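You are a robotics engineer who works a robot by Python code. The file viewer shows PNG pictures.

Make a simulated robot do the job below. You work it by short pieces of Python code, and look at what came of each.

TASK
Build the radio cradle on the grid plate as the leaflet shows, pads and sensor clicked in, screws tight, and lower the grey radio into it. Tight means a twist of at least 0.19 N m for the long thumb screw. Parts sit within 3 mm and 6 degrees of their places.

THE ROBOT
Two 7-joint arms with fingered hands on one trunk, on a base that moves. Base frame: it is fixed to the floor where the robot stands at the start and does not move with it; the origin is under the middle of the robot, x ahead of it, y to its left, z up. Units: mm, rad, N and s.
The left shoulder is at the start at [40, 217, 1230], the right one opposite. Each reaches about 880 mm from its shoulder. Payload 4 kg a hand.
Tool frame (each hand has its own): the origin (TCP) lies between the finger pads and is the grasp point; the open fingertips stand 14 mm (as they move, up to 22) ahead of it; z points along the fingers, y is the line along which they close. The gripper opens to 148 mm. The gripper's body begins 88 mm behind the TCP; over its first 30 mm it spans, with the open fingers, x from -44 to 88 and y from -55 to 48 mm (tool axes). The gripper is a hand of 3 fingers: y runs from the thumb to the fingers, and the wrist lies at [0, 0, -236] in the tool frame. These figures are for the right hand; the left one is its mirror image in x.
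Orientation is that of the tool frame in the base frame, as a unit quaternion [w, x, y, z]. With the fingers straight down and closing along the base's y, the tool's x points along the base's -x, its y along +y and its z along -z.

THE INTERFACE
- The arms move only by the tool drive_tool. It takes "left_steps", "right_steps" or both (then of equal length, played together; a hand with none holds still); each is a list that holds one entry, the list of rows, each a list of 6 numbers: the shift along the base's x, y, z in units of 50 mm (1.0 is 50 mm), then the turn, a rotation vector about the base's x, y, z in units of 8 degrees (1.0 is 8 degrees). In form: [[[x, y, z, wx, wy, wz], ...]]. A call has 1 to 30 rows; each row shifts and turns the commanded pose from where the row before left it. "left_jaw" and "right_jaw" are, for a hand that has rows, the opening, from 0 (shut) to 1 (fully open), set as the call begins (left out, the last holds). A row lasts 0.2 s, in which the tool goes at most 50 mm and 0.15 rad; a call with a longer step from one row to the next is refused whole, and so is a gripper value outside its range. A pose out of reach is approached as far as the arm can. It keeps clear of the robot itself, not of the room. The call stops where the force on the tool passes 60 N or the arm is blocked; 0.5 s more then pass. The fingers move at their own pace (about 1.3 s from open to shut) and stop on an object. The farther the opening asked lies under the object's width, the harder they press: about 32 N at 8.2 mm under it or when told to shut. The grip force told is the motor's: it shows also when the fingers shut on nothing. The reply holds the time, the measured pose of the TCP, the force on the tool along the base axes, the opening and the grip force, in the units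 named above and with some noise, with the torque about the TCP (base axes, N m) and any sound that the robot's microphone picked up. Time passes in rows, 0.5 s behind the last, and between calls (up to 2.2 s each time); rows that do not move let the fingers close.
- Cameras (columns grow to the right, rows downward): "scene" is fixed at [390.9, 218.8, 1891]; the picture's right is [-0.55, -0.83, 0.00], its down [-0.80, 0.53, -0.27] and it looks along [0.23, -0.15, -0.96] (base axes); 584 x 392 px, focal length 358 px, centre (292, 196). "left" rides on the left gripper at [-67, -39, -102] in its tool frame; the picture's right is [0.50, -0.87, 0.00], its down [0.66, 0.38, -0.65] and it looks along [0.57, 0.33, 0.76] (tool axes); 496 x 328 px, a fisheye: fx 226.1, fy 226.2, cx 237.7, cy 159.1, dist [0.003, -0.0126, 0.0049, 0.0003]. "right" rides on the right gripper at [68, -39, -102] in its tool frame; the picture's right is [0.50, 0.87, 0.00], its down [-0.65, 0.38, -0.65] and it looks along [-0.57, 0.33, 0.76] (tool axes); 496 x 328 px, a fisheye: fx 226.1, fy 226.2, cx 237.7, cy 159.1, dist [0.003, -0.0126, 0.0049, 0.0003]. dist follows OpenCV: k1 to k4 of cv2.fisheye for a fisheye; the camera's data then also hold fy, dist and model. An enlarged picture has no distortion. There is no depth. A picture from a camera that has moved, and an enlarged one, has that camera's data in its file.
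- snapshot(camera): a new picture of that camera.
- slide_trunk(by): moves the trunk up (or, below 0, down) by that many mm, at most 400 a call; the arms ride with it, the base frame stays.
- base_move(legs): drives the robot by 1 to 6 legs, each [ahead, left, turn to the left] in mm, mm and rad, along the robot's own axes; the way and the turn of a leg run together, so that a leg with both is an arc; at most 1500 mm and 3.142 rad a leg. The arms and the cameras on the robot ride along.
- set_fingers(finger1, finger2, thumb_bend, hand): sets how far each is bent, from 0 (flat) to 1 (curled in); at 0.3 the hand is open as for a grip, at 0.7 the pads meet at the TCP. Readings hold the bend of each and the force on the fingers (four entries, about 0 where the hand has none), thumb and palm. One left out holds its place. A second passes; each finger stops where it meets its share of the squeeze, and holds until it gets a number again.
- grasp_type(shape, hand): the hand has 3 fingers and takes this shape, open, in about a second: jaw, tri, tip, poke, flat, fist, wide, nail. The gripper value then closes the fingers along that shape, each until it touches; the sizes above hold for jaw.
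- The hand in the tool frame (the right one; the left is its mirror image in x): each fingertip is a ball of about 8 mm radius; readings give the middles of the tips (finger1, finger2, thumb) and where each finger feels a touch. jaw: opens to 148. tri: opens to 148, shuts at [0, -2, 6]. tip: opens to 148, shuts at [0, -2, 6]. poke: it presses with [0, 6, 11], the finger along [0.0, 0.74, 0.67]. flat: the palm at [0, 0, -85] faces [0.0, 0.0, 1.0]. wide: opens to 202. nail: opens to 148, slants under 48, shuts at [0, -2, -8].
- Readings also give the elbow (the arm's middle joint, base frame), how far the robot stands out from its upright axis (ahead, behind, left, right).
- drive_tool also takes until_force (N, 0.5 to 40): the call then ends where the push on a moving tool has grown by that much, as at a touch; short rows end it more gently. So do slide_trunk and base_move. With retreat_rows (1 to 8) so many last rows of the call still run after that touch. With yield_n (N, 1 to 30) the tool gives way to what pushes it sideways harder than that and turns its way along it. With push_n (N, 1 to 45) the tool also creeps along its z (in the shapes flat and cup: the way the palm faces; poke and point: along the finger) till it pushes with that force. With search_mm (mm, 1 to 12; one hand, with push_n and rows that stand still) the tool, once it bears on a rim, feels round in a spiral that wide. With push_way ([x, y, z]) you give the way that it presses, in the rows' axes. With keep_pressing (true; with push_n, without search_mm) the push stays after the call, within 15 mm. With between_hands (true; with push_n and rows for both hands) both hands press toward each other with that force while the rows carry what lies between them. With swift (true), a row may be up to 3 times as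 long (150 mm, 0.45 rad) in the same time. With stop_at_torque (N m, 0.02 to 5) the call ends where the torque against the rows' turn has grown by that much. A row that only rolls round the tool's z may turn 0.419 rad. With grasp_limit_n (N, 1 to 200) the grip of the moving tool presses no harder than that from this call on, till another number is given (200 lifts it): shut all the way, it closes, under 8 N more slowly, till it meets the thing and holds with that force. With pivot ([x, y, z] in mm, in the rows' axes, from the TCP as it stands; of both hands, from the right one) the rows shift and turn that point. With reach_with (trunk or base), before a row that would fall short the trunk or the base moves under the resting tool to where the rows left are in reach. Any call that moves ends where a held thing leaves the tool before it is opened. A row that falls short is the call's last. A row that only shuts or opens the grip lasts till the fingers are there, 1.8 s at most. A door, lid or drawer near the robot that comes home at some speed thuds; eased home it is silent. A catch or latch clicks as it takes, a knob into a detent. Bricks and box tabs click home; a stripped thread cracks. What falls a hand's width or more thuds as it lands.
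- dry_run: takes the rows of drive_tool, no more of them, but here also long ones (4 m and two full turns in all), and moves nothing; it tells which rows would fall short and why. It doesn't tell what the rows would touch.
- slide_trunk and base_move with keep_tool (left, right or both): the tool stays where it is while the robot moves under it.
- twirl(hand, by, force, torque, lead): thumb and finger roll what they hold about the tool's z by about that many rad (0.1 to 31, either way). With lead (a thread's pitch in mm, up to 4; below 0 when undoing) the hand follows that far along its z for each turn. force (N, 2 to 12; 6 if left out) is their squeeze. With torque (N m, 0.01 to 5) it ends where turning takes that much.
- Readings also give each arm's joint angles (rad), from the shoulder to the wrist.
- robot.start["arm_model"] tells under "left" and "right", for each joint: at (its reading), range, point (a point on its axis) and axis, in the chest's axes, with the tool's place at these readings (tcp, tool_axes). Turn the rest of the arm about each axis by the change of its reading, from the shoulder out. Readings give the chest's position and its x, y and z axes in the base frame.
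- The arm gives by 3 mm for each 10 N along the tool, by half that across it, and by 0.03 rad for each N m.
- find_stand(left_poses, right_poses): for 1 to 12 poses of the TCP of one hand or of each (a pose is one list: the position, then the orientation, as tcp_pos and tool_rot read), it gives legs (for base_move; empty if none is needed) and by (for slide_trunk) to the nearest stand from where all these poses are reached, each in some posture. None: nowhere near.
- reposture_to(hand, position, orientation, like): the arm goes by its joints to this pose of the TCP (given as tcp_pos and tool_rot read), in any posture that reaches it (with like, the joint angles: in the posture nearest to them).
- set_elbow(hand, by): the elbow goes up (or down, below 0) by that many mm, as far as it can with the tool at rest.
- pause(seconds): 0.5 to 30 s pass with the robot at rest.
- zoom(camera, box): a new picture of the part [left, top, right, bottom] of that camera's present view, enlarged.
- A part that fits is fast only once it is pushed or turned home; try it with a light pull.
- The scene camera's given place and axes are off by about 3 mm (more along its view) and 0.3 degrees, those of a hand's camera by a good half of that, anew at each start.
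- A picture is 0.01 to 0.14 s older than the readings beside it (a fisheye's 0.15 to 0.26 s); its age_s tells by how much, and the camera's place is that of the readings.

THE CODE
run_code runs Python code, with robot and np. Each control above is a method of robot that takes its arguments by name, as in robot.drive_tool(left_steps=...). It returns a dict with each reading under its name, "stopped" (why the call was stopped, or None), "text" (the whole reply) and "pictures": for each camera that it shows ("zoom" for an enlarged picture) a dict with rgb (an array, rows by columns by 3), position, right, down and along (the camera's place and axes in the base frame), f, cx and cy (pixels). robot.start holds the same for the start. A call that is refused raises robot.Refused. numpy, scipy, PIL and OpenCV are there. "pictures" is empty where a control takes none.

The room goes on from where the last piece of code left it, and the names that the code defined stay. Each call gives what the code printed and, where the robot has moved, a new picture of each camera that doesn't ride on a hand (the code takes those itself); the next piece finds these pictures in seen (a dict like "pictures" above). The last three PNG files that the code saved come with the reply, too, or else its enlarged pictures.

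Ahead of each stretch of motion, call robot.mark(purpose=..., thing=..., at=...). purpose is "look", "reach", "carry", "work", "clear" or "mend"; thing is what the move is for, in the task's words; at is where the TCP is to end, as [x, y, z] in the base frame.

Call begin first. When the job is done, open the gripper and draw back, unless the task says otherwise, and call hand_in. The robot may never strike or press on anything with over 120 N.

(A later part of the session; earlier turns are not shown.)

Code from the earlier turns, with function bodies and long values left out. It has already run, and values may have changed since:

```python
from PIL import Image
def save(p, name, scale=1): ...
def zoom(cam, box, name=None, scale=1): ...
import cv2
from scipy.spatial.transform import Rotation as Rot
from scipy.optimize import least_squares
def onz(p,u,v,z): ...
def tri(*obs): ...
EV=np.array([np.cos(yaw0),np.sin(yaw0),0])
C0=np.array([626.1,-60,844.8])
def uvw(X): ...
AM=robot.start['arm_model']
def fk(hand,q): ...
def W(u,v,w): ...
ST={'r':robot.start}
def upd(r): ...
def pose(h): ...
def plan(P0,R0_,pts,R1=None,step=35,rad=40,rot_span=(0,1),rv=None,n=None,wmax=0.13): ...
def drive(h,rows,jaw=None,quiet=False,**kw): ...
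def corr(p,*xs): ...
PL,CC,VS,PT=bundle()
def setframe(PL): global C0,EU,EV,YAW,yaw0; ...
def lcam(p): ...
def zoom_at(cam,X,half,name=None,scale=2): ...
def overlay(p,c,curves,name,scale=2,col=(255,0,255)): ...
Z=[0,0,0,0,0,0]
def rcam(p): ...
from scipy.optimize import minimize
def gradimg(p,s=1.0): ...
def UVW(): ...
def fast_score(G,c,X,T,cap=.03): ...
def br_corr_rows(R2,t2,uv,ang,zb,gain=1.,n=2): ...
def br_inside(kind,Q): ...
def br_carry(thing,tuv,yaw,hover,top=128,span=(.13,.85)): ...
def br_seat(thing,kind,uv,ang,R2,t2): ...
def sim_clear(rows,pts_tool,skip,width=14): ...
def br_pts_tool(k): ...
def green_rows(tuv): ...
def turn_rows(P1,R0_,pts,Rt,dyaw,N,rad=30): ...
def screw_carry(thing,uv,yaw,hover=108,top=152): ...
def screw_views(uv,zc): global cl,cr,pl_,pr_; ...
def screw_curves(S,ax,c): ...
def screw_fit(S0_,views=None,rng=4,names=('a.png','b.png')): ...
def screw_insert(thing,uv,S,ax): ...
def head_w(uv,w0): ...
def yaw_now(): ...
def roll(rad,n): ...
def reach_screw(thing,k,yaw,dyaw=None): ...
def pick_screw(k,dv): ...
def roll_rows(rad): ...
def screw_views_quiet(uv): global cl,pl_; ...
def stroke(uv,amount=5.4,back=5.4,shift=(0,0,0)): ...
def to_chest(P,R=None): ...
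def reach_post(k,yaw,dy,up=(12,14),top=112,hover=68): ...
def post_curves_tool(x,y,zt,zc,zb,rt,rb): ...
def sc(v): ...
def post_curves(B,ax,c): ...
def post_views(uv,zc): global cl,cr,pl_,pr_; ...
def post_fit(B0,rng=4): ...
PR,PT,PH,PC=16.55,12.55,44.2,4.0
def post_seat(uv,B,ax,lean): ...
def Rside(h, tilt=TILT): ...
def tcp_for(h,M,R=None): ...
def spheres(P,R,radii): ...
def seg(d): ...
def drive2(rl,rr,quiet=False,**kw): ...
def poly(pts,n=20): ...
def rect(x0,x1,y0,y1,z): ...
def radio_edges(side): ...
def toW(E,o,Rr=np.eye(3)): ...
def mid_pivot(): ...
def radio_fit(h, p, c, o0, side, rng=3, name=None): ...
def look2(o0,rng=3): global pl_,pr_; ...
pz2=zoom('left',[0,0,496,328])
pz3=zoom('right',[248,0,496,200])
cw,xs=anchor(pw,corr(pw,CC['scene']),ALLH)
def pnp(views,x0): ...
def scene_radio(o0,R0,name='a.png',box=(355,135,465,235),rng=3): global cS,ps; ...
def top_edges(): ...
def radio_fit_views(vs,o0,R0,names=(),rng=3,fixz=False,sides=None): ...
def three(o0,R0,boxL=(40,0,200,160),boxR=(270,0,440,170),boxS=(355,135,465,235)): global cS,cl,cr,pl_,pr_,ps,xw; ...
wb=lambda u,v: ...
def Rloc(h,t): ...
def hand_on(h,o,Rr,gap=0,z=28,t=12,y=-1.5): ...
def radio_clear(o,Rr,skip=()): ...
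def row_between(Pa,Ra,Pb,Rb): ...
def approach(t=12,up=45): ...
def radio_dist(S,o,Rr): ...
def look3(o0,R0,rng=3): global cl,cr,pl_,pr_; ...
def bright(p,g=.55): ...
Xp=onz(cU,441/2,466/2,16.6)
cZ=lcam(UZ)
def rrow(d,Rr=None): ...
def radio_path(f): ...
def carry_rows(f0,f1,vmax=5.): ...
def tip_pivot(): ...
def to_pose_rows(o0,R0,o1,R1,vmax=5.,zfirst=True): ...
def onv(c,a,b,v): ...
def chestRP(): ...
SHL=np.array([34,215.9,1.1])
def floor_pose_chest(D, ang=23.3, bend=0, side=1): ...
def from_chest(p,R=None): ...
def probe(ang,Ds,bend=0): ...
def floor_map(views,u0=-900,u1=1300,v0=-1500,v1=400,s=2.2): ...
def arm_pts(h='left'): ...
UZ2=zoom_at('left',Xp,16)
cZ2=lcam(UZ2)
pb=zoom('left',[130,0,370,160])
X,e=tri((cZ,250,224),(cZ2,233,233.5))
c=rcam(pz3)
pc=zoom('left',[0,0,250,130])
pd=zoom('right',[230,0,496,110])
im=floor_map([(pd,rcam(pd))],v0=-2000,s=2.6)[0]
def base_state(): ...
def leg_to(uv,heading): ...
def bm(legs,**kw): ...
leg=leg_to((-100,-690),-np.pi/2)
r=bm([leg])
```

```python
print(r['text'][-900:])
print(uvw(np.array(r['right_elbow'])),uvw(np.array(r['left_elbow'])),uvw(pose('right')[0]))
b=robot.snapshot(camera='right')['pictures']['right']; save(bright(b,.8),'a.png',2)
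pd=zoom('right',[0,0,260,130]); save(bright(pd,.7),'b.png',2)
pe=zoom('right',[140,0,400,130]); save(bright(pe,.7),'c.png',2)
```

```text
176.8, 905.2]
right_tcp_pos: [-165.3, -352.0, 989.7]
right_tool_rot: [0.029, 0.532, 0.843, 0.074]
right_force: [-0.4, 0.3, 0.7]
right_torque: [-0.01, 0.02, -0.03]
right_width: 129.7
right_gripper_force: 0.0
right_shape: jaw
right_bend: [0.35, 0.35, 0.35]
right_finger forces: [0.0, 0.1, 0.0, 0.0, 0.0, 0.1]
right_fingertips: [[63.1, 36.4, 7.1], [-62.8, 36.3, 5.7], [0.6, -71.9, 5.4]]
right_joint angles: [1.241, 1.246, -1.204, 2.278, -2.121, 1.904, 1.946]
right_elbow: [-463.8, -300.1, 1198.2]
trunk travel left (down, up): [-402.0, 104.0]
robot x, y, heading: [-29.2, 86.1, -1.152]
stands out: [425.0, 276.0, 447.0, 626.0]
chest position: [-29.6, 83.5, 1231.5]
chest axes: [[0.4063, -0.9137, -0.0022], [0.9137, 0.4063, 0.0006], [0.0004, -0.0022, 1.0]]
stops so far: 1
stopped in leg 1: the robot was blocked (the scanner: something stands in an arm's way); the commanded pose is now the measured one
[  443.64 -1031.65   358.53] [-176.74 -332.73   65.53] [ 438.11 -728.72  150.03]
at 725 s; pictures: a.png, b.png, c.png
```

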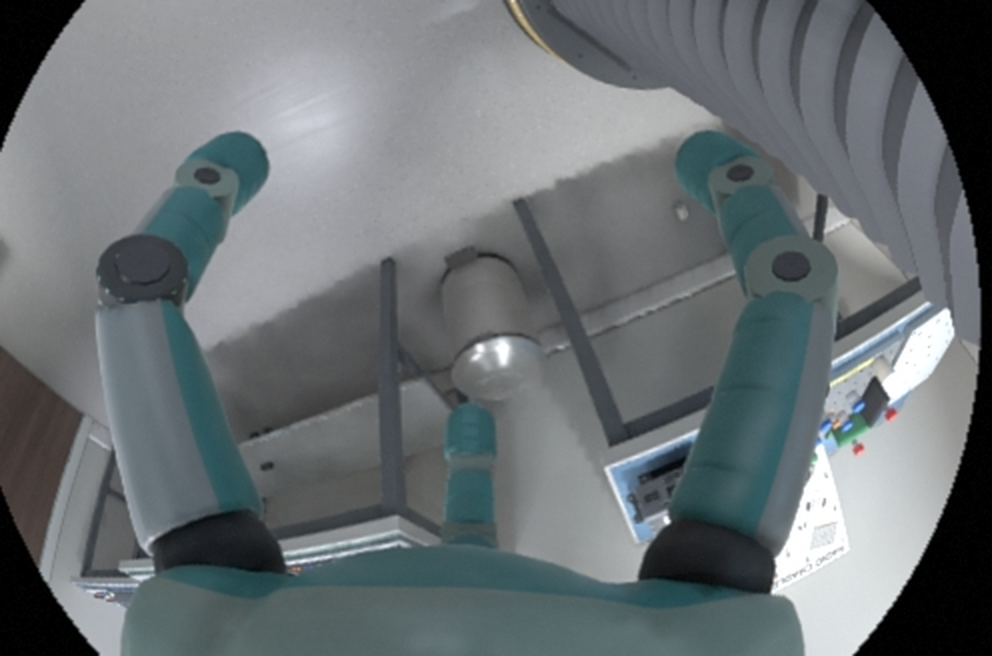

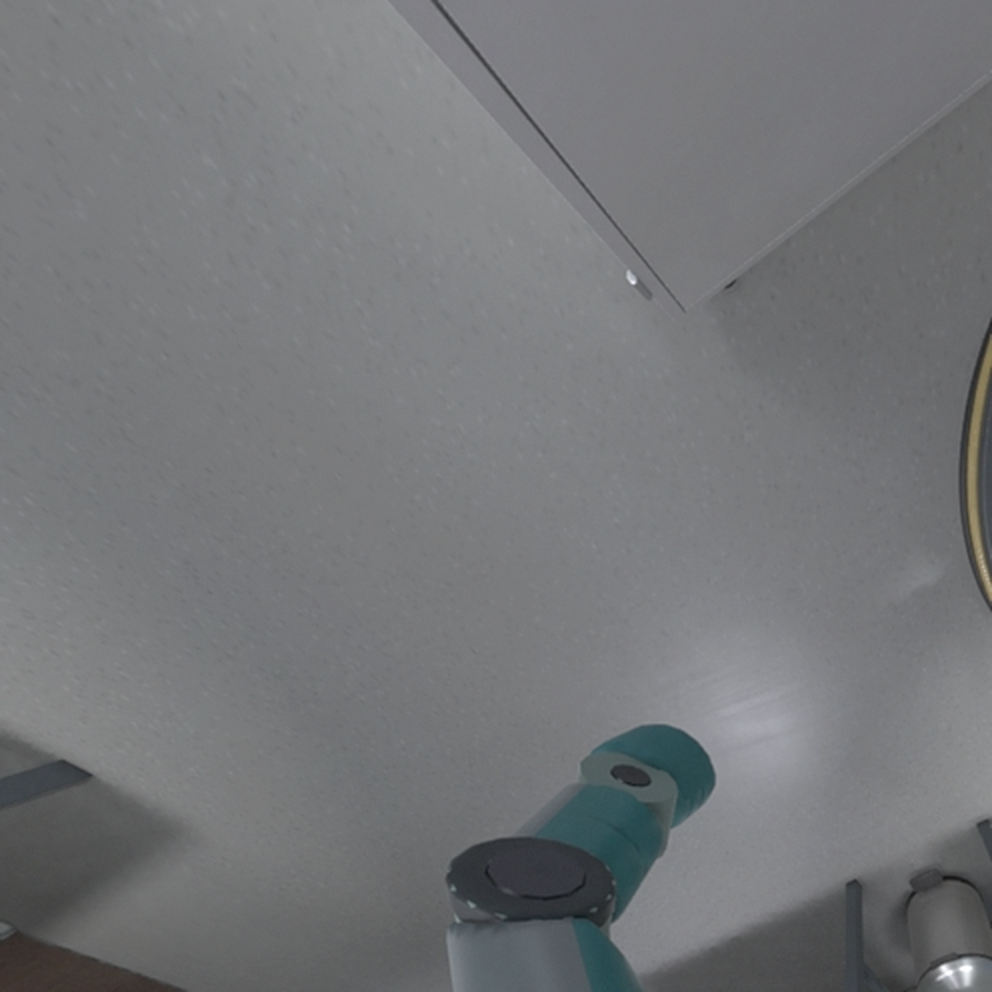

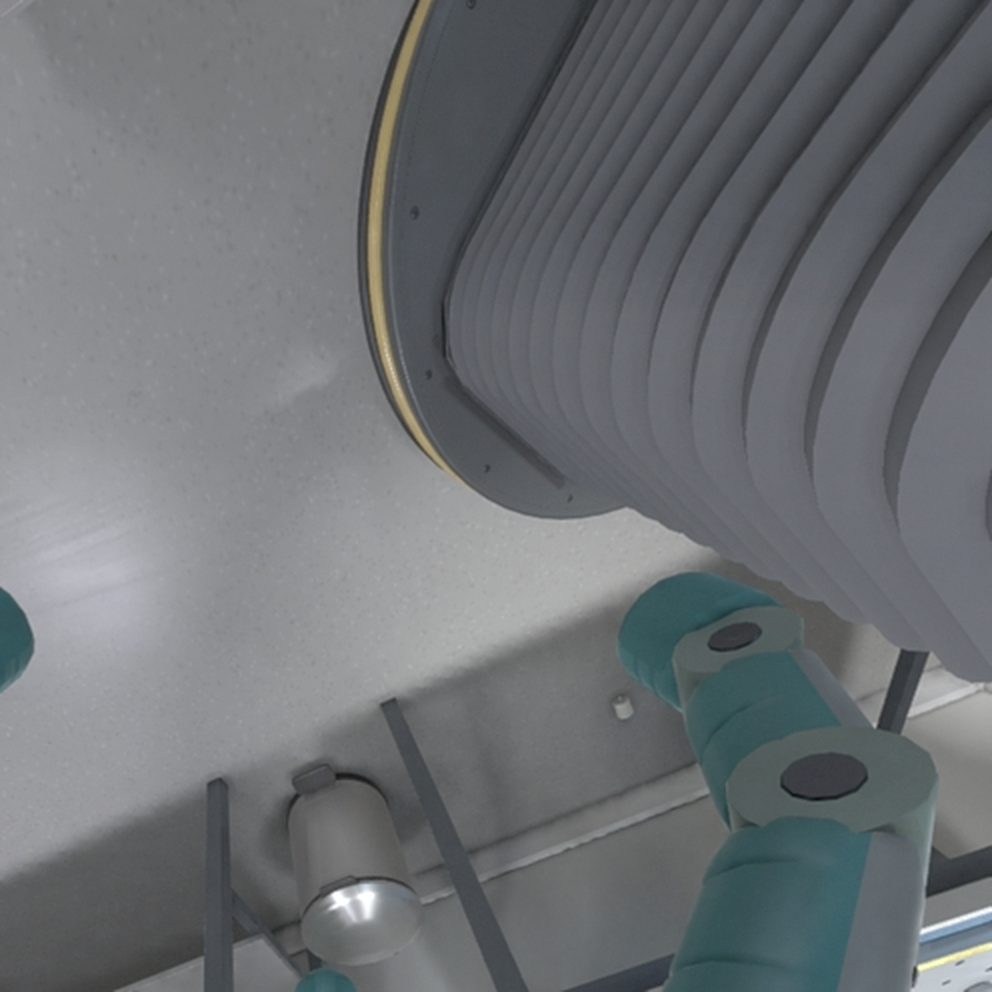

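```python
c=rcam(pd); print('cam',uvw(c['position']))
for z in (0,40,80):
    print(z,[uvw(onz(c,a_/2,b_/2,z)).round(0)[:2] for a_,b_ in((685,312),(850,185),(990,72),(731,288))])
# the upright edge
print([uvw(onz(c,435/2,0,z)).round(0)[:2] for z in(400,500,600,700)])
pf=zoom('right',[60,0,320,20]); save(bright(pf,.7),'a.png',2)
pg=zoom('right',[0,0,400,10]); save(bright(pg,.7),'b.png',2)
ph=zoom('left',[0,0,260,20]); save(bright(ph,.7),'c.png',2)
```

```text
cam [ 416.2  -810.96  247.42]
0 [array([  521., -1083.]), array([  258., -1081.]), array([   63., -1083.]), array([  449., -1075.])]
40 [array([  517., -1073.]), array([  263., -1072.]), array([   76., -1073.]), array([  448., -1066.])]
80 [array([  513., -1063.]), array([  269., -1062.]), array([   89., -1063.]), array([  447., -1056.])]
[array([  540., -1137.]), array([  522., -1089.]), array([  504., -1042.]), array([ 486., -994.])]
at 725 s; pictures: a.png, b.png, c.png
```

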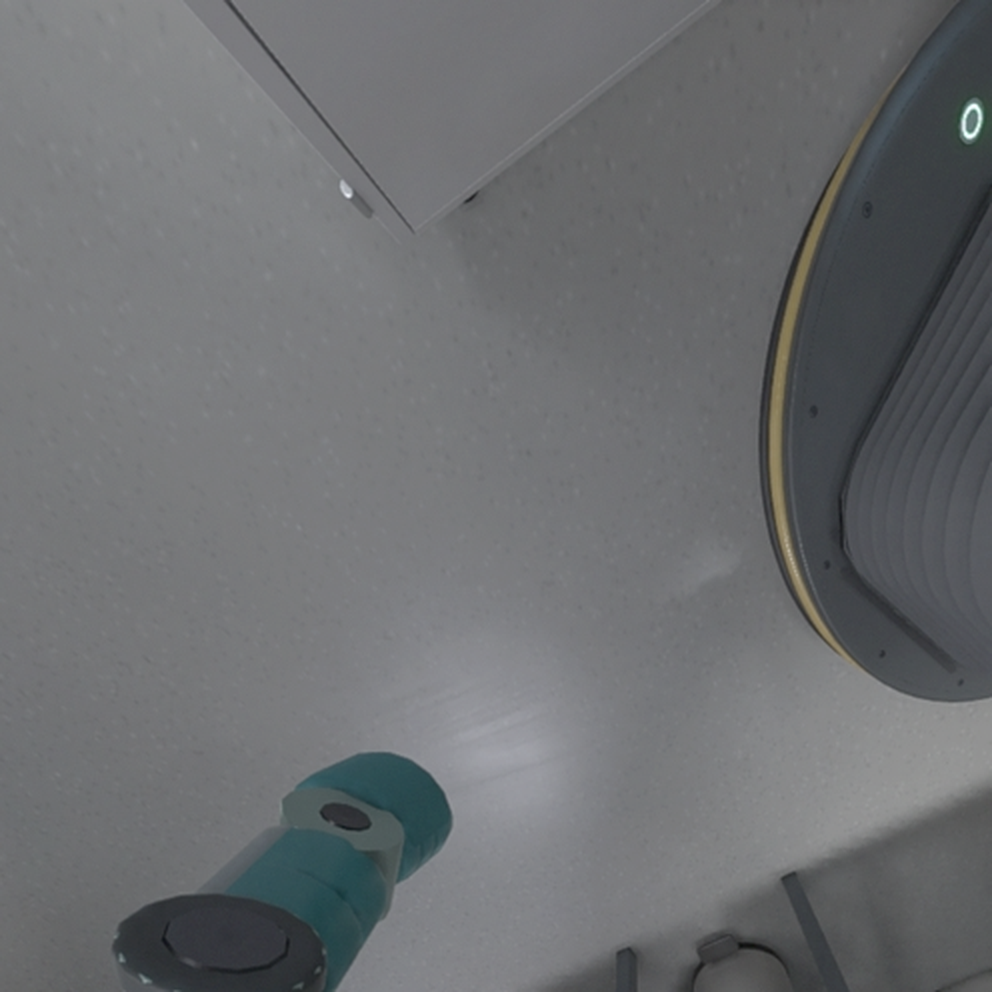

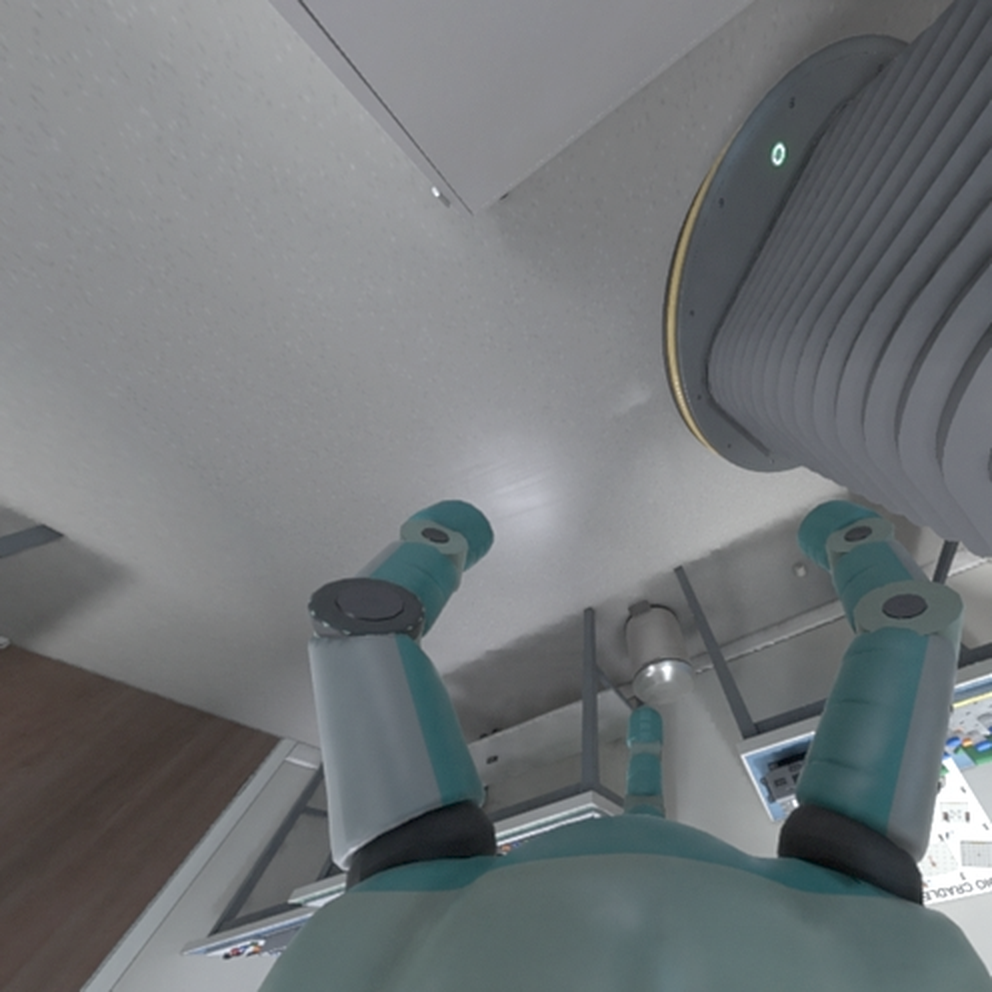

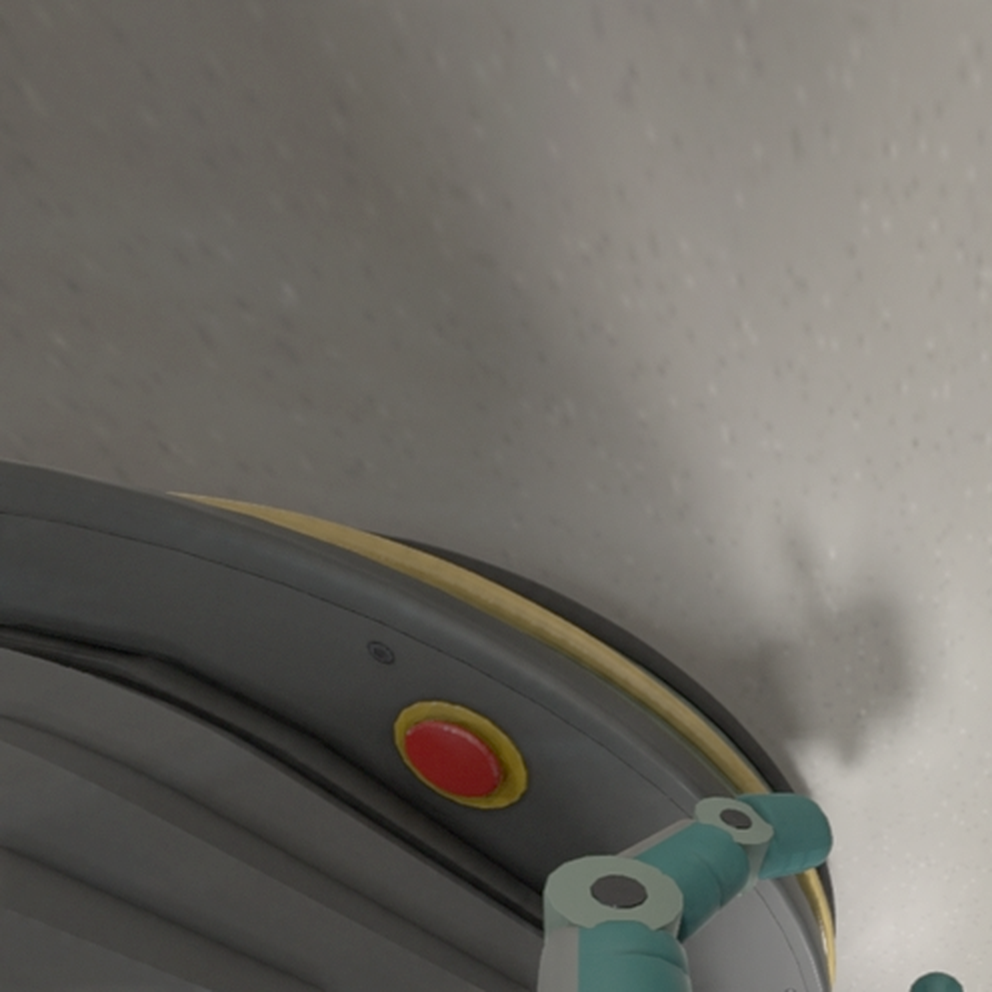

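```python
P0,R0_=pose('left'); Q0,S0_=pose('right')
Pa,Ra=from_chest(*floor_pose_chest(848,20))
tgt=from_chest(np.array([625,-110,-225.]))
n=max(len(plan(P0,R0_,[Pa],Ra)),len(plan(Q0,S0_,[tgt],None)))
rl=plan(P0,R0_,[Pa],Ra,n=n); rr=plan(Q0,S0_,[tgt],None,n=n)
print(n,uvw(Pa),uvw(tgt),robot.dry_run(left_steps=[rl],right_steps=[rr])['text'][:300])
r=drive2(rl+[Z],rr+[Z])
print(r['stands out'],'elbows',to_chest(r['left_elbow']),to_chest(r['right_elbow']),r['left_joint angles'],r['trunk travel left (down, up)'])
```

```text
13 [-284.27 -235.47 -392.65] [ 559.92 -410.89  165.39] every row is in reach
left fingertips at the last pose, as now bent (base frame): [[426.0, 292.0, 433.0], [455.0, 226.0, 434.0], [492.0, 282.0, 458.0]]
right fingertips at the last pose, as now bent (base frame): [[130.0, -459.0, 1006.0], [185.0, -572.0, 1003.0], [60.0, -562.0, 988.0]]
left uvw [-284.87 -235.63 -392.67] F [ 0.03 -1.22  0.3 ] T [ 0.03  0.02 -0.03] ff [0.1, 0.0, 0.0, 0.0, 0.0, 0.0] tips [[-35.8, 20.3, 5.5], [36.3, 19.7, 5.7], [-0.9, -41.0, 5.6]]
right uvw [ 558.66 -410.46  165.13] F [-0.83 -0.97 -0.3 ] T [-0.01 -0.    0.  ] ff [0.1, 0.0, 0.1, 0.0, 0.1, 0.1] tips [[63.1, 36.4, 7.1], [-62.8, 36.3, 5.7], [0.6, -71.9, 5.4]]
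t 728.6 None
   > stops so far: 1
[707.0, 276.0, 570.0, 370.0] elbows [  63.71  439.05 -289.82] [ 390.26 -299.13  -17.84] [0.124, 0.728, -1.909, 0.92, 0.176, -0.675, 0.442] [-402.0, 104.0]
at 729 s; pictures: scene
```

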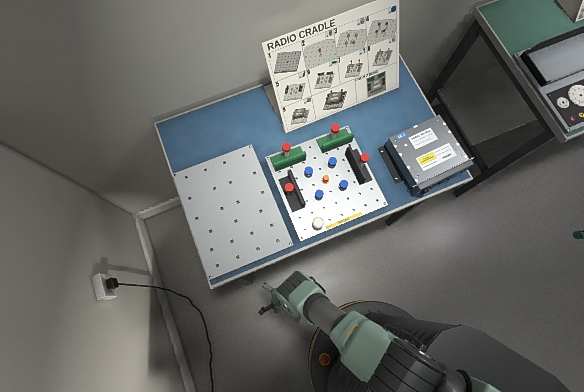

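```python
r=upd(robot.slide_trunk(by=-400)); print(r['clock'],r['stopped'],r['chest position'],r['trunk travel left (down, up)'],pose('left')[0],r['left_force'])
assert r['stopped'] is None
leg=leg_to((-102,-590),-np.pi/2); print(leg)
r=bm([leg])
print(pose('left')[0],uvw(pose('left')[0]),uvw(np.array(r['left_elbow'])))
a=robot.snapshot(camera='left')['pictures']['left']; save(bright(a,.7),'a.png',2)
p=zoom('scene',[230,200,400,330]); save(p,'b.png',2)
```

```text
734.0 None [-28.8, 84.6, 832.5] [-2.0, 504.0] [453.4 265.9  48. ] [0.2, -0.1, -0.1]
[-54.74859462316574, 110.89044755489448, -0.609189918115319]
t 736.2 None base uv [-102.46 -591.85] heading -89.99 shoulder [ -66.23 -374.51   -6.15] out [706.0, 276.0, 570.0, 370.0] []
[572.6  23.   48.2] [ -69.76  -75.12 -791.47] [ -34.89 -153.54 -296.57]
at 736 s; pictures: scene, a.png, b.png
```

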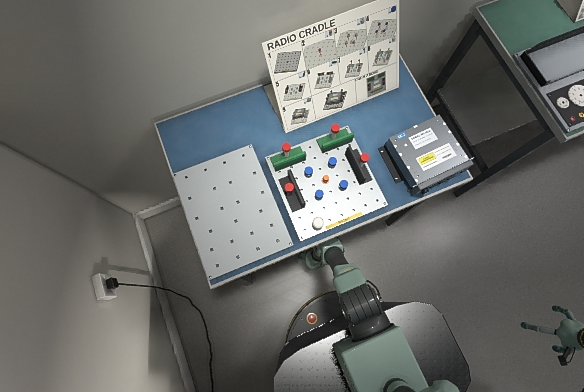

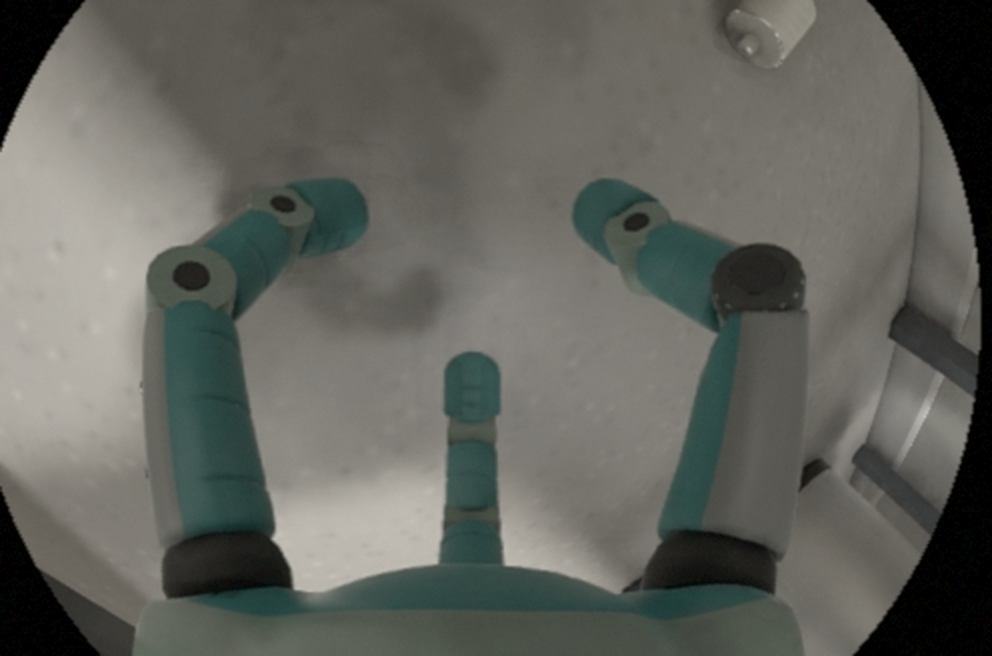

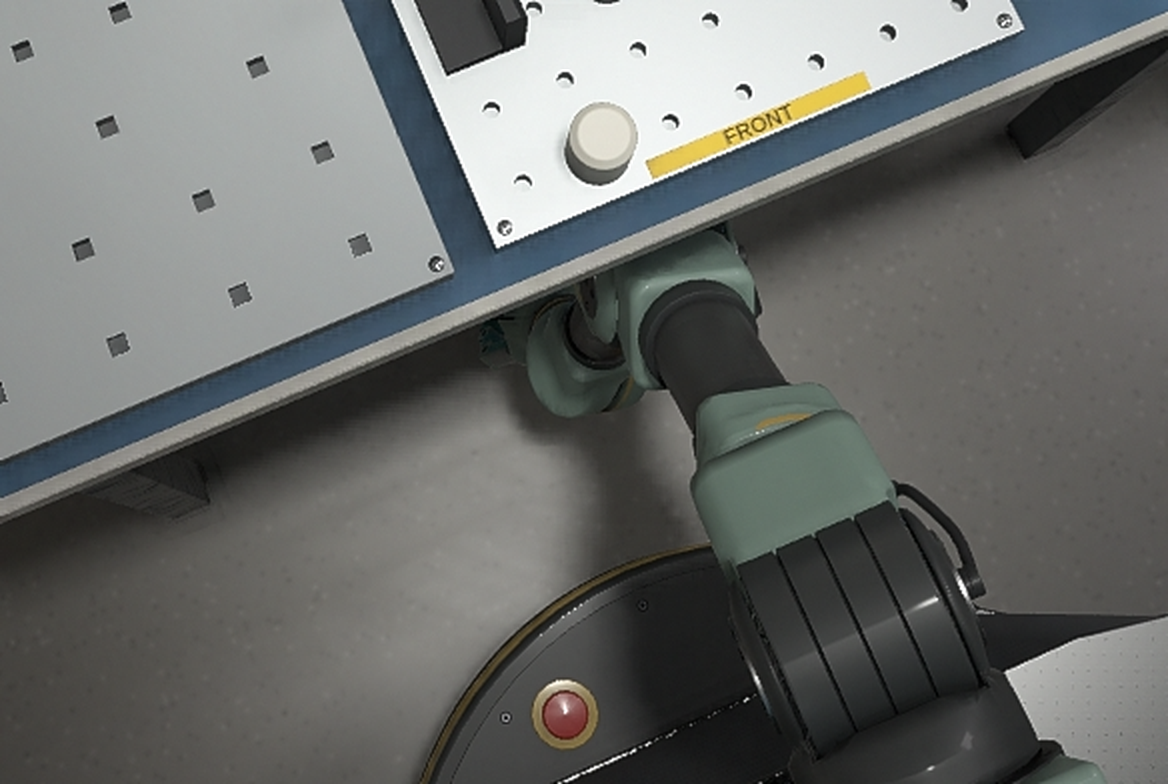

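```python
def lying_curves(B,ax,c):
    # post with base centre B and axis ax, all rims, as camera c sees it
    d=c['position']-B; n=np.cross(ax,d); n/=np.linalg.norm(n); f=np.cross(n,ax); dh=d@f; h=np.arccos(min(PR/dh,1)); za=d@ax
    ring=lambda a,r,z:B+ax*z+r*(np.cos(a)[:,None]*f+np.sin(a)[:,None]*n)
    full=np.linspace(0,2*np.pi,70); near_=np.linspace(-h,h,40)
    out=[ring(full if za<0 else near_,PR,0),ring(near_,PR,PH-PC)]
    for t in(-h,h): out.append(np.linspace(ring(np.array([t]),PR,1)[0],ring(np.array([t]),PR,PH-PC-1)[0],30))
    if za>PH: out.append(ring(full,PT,PH))
    return out
def fit_lying(p,c,B0,az0,rng=8,name='a.png',freez=False):
    G=[gradimg(bright(p,.7),s) for s in(3,1.2)]
    def geo(x): a=np.radians(az0+x[2]); return B0+np.array([x[0],x[1],x[3] if freez else 0])@UVW(),np.array([np.cos(a),np.sin(a),0])@UVW()
    def sc(x,lv):
        E=lying_curves(*geo(x),c); return fast_score(G[lv],c,np.vstack(E),np.vstack([np.gradient(e,axis=0) for e in E])*.1,cap=.015)
    g=np.arange(-rng,rng+.1,1.5); cands=sorted((-sc(np.array([a,b,t,0]),0),(a,b,t,0)) for a in g for b in g for t in(-5,0,5.))[:6]; res=[]
    for _,x in cands:
        x=np.array(x,float)
        for lv,st_ in((0,1.),(1,.4)):
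            s=minimize(lambda y:-sc(y,lv),x,method='Nelder-Mead',options=dict(xatol=.03,fatol=1e-4,maxfev=400,initial_simplex=np.vstack([x,x+st_*np.eye(4)]))); x=s.x
        res.append((s.fun,tuple(x)))
    fun,x=min(res); B,ax=geo(np.array(x)); overlay(bright(p,.7),c,[e[::2] for e in lying_curves(B,ax,c)],name)
    print('post base',uvw(B)[:2].round(1),'z',round(B[2],1),'axis az',round(az0+x[2],1),'score',round(-fun,2)); return B,ax,az0+x[2]
B0=W(-68,99,16.6-C0[2]); p=zoom_at('left',B0+20*EV,45); c=lcam(p)
Bp,axp,azp=fit_lying(p,c,B0,101,10); fit_lying(p,c,Bp,azp,1.5,'c.png',True)
# the upper arm's outer face, from the scene picture
pb=zoom('scene',[230,200,400,330]); cb=corr(pb,CC['scene'],xs)
sh=from_chest(SHL); el=np.array(ST['r']['left_elbow']); d=(el-sh)/np.linalg.norm(el-sh); a2=np.cross([0,0,1.],d); a2/=np.linalg.norm(a2); nout=np.cross(d,a2); nout*=np.sign(nout@EV)
print('upper arm',UVW()@d,'n',UVW()@nout)
cur=[]
for s_ in(0,50,100):
    for r_ in(45,55):
        cur.append(np.array([sh+d*s_+nout*r_+a2*t for t in np.linspace(-60,60,13)]))
overlay(pb,cb,cur+[sh],'b.png')
```

```text
post base [-68.4 106.2] z 16.6 axis az 103.1 score 2.0
post base [-69.6 101.8] z 19.0 axis az 102.8 score 2.36
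upper arm [ 0.09  0.6  -0.79] n [0.11 0.79 0.61]
at 736 s; pictures: a.png, c.png, b.png
```

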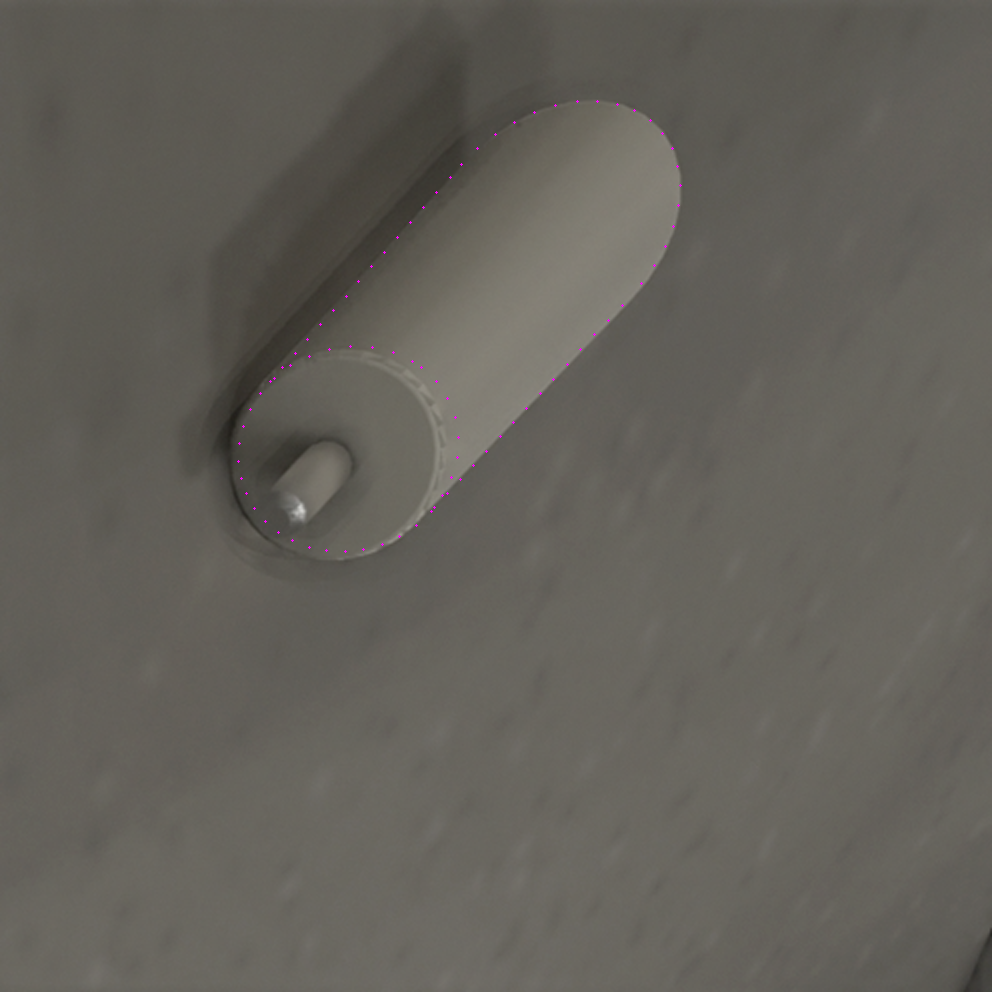

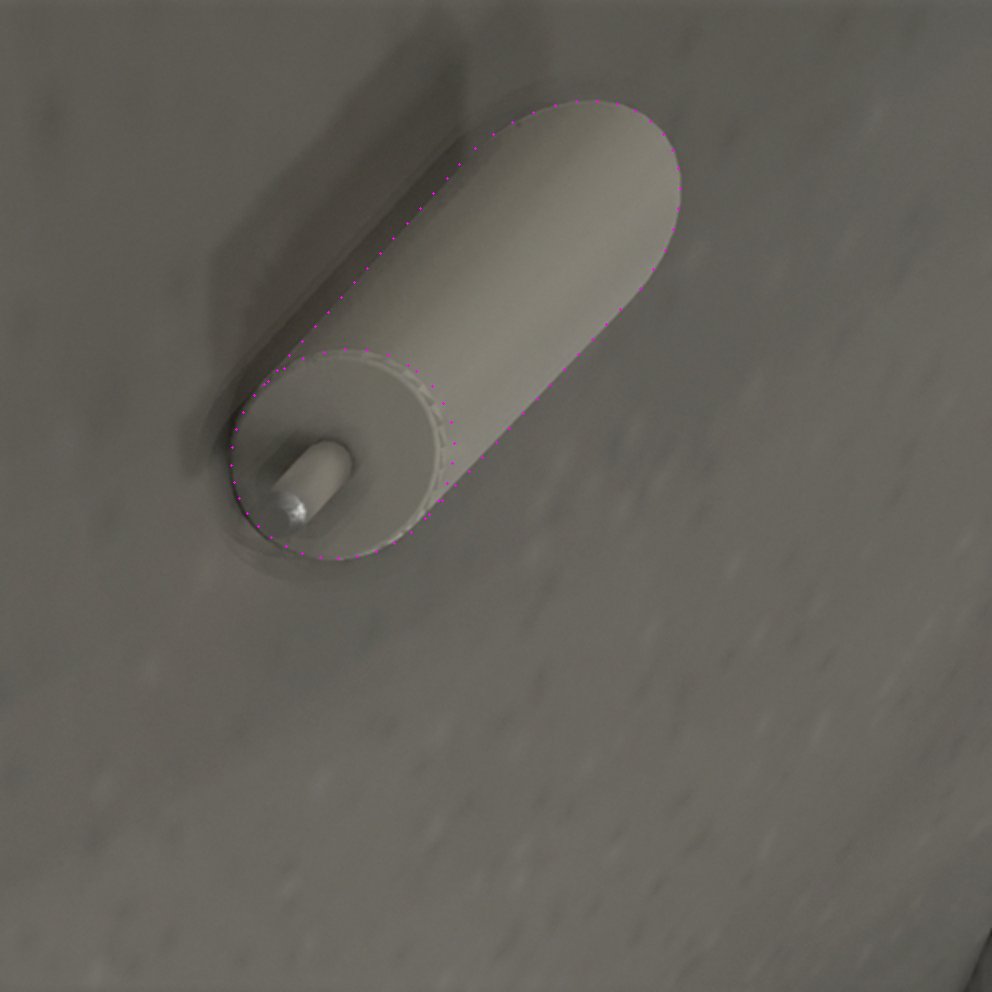

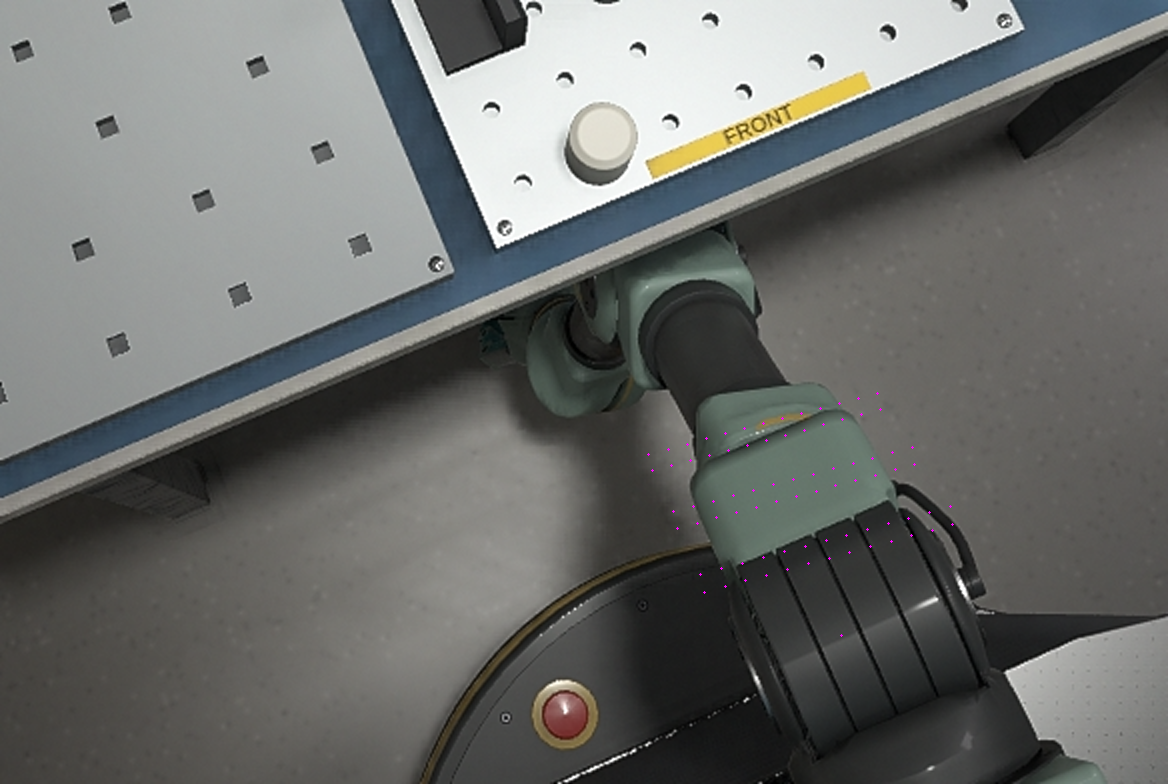

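```python
Bp=W(-69,103.5,16.6-C0[2]); azp=103.; axp=np.array([np.cos(np.radians(azp)),np.sin(np.radians(azp)),0])@UVW()
TH=np.array([0,-82.2,6.]); WR=np.array([0,0,-236.])
def hook_R(tilt):
    t=np.radians(tilt); z=axp*np.sin(t)+np.array([0,0,-np.cos(t)]); y=-axp*np.cos(t)+np.array([0,0,-np.sin(t)]); return np.c_[np.cross(y,z),y,z]
def hook_pose(sh,z,u,tilt,L=645.):
    # thumb tip at height z and place u, as far out as a wrist distance L allows
    R=hook_R(tilt)
    from scipy.optimize import brentq
    f=lambda v:np.linalg.norm(W(u,v,z-C0[2])+R@(WR-TH)-sh)-L
    v=brentq(f,uvw(sh)[1]+200,uvw(sh)[1]+600); return W(u,v,z-C0[2])-R@TH,R,v
sh=from_chest(SHL); print('shoulder',uvw(sh),sh[2])
uT=uvw(Bp+axp*58)[0]
PA,RA,vT=hook_pose(sh,48,uT,7); print('thumb u,v',uT,vT,'tcp',uvw(PA),PA[2])
P0,R0_=pose('left'); rl=plan(P0,R0_,[PA],RA,step=20,wmax=.06)
print(len(rl),robot.dry_run(left_steps=[rl])['text'][:400])
q0=np.array(ST['r']['left_joint angles'])
def ik_near(h,P,R,q0,w=.5):
    p,Rc=to_chest(P,R); lo,hi=np.array(AM[h]['range']).T
    def f(q):
        Pq,Rq,_=fk(h,q); return np.r_[Pq-p,200*Rot.from_matrix(Rq@Rc.T).as_rotvec(),w*(q-q0)]
    s=least_squares(f,np.clip(q0,lo+.001,hi-.001),bounds=(lo,hi)); return s.x,np.linalg.norm(s.fun[:6])
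P,R=P0,R0_; q=q0
for x in rl:
    P=P+np.array(x[:3])*50; R=Rot.from_rotvec(np.array(x[3:])*np.radians(8)).as_matrix()@R; q,e=ik_near('left',P,R,q); print(q.round(2),round(e,1))
```

```text
shoulder [ -66.23 -374.51   -6.15] 833.5230700000001
thumb u,v -82.04716115194417 61.65020475611896 tcp [ -63.53  -18.56 -795.73] 43.937616881944805
7 every row is in reach
left fingertips at the last pose, as now bent (base frame): [[606.0, 40.0, 36.0], [609.0, -32.0, 36.0], [668.0, 7.0, 43.0]]
[ 0.14  0.74 -1.93  0.89  0.17 -0.58  0.44] 0.0
[ 0.13  0.75 -1.91  0.86  0.12 -0.48  0.45] 0.0
[ 0.12  0.76 -1.89  0.8   0.06 -0.36  0.45] 0.0
[ 0.1   0.76 -1.84  0.72 -0.01 -0.22  0.45] 0.0
[ 0.07  0.75 -1.77  0.62 -0.07 -0.07  0.42] 0.0
[ 0.04  0.72 -1.7   0.49 -0.1   0.09  0.35] 0.0
[ 0.03  0.65 -1.66  0.28 -0.11  0.3   0.26] 0.0
at 736 s; pictures: scene
```

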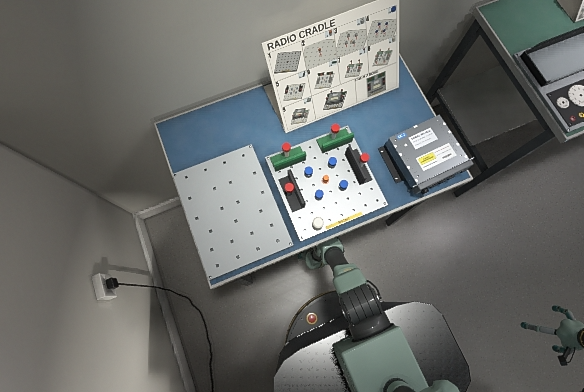

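```python
PA,RA,vT=hook_pose(sh,48,uT,7,647.); rl=plan(P0,R0_,[PA],RA,step=15,wmax=.045)
r=drive('left',rl+[Z]*2,jaw=1.,grasp_limit_n=10)
def tips_w(h='left'):
    P,R=pose(h); T=np.array([P+R@np.array(t) for t in ST['r'][h+'_fingertips']]); return np.c_[np.array([uvw(t)[:2] for t in T]),T[:,2]].round(1)
def arm_state():
    sh=from_chest(SHL); el=np.array(ST['r']['left_elbow']); P,R=pose('left'); d=UVW()@(el-sh); d/=np.linalg.norm(d); s=uvw(sh)
    gap=lambda v,z:(v-s[1])*(-d[2])/np.hypot(d[1],d[2])+(z-sh[2])*d[1]/np.hypot(d[1],d[2])
    print('shoulder',s[:2].round(1),round(sh[2],1),'L',round(np.linalg.norm(P+R@WR-sh),1),'upper arm angle',round(np.degrees(np.arctan2(d[1],-d[2])),1),'axis to slab corner',round(gap(-172,788),1),'to frame',round(gap(-140,748),1),'tips',tips_w().tolist(),'q',ST['r']['left_joint angles'])
arm_state()
p=zoom_at('left',Bp+20*axp,60); c=lcam(p); fit_lying(p,c,Bp,azp,4.5); fit_lying(p,c,Bp,azp,3,'c.png',True)
```

```text
t=739.2 stop=None left P=[631.    3.8  44.2] uvw=[ -61.96  -14.15 -795.47] F=[-1.4, 0.5, 0.9] T=[-0.01, -0.03, 0.02] w=145.7 g=0.0 q=[0.007, 0.642, -1.541, 0.232, -0.232, 0.339, 0.253]
   > left_mean force: [0.06, -0.03, -0.14]
   > right_mean force: [0.14, 0.06, -0.02]
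   > left joints allow a turn about the tool's z of: [3.491, -2.793]
   > stops so far: 1
shoulder [ -66.6 -374.2] 833.4 L 646.7 upper arm angle 31.9 axis to slab corner 147.8 to frame 153.9 tips [[-121.9, -69.2, 33.0], [16.3, -37.7, 34.5], [-80.7, 65.6, 48.1]] q [0.007, 0.642, -1.541, 0.232, -0.232, 0.339, 0.253]
post base [-69.2 103.8] z 16.6 axis az 101.0 score 2.13
post base [-69.  101.5] z 18.5 axis az 103.0 score 2.16
at 739 s; pictures: scene, a.png, c.png
```

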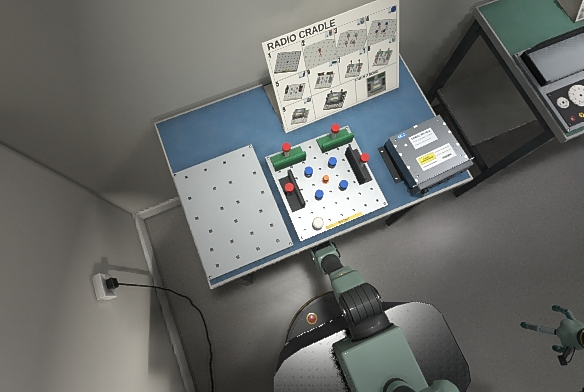

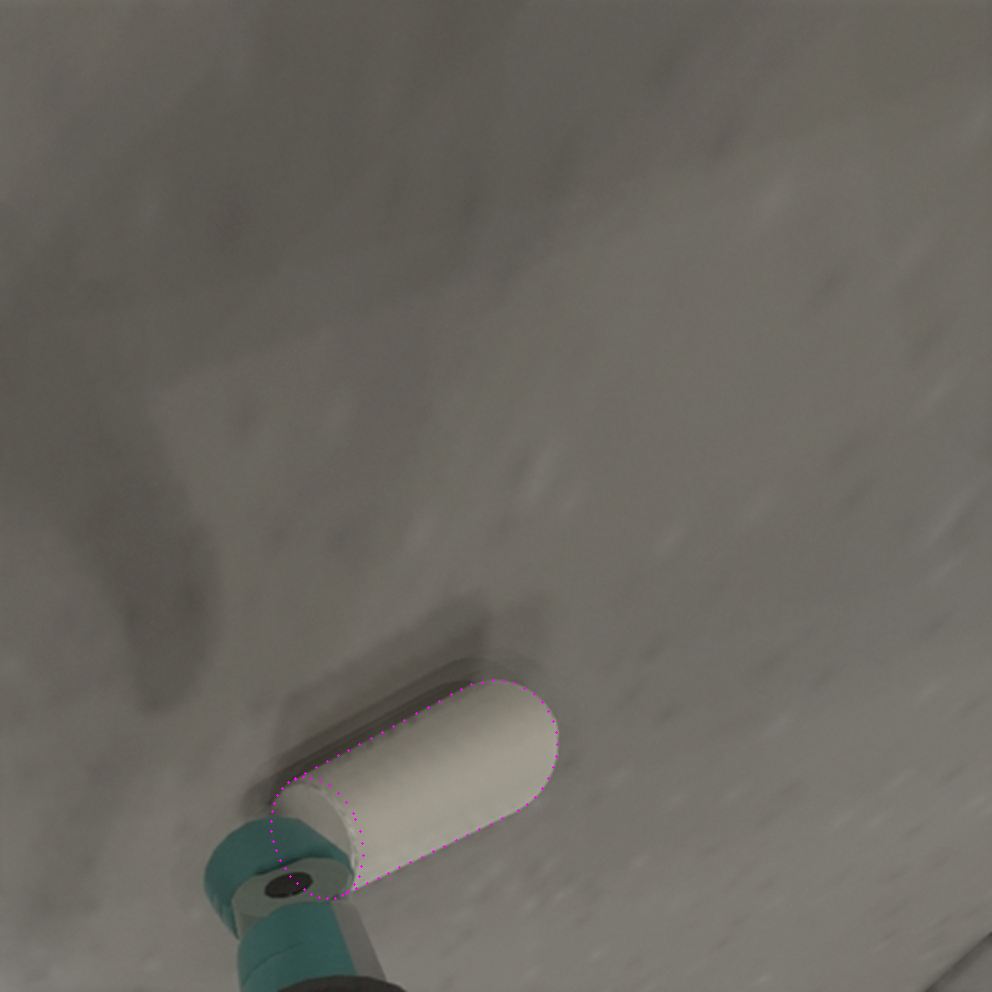

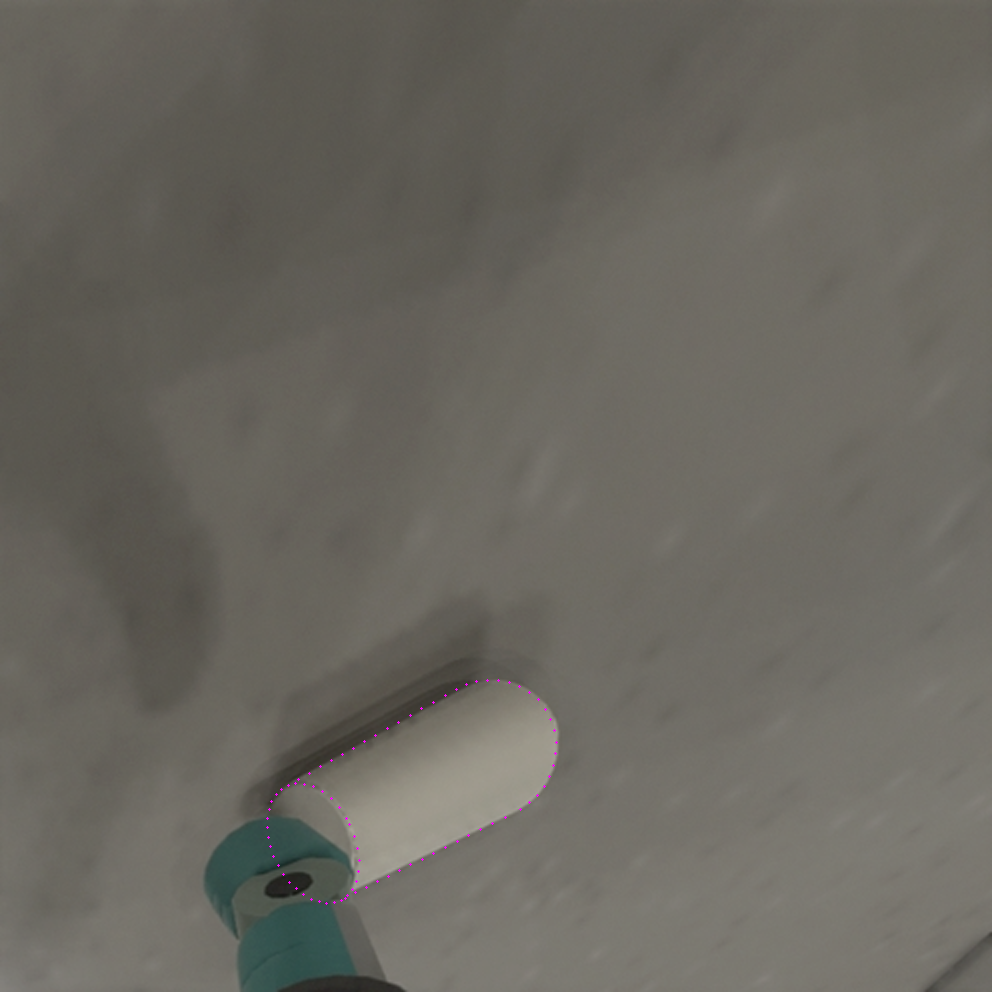

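```python
c_,h_=base_state(); r=bm([leg_to((c_[0],c_[1]+65),h_)],until_force=5); arm_state()
pb=zoom('scene',[290,215,390,300]); save(pb,'b.png',2)
p=zoom_at('left',Bp+20*axp,60); c=lcam(p); fit_lying(p,c,Bp,azp,4.5)
```

```text
t 740.9 None base uv [-102.76 -527.95] heading -90.1 shoulder [ -67.46 -308.43   -6.44] out [706.0, 276.0, 668.0, 369.0] []
shoulder [ -67.5 -308.4] 833.2 L 646.0 upper arm angle 31.5 axis to slab corner 92.8 to frame 99.2 tips [[-122.5, -4.8, 33.3], [15.7, 26.7, 34.8], [-81.3, 130.1, 48.0]] q [0.007, 0.642, -1.541, 0.234, -0.232, 0.337, 0.255]
post base [-68.7 103.6] z 16.6 axis az 101.3 score 1.67
at 741 s; pictures: scene, b.png, a.png
```

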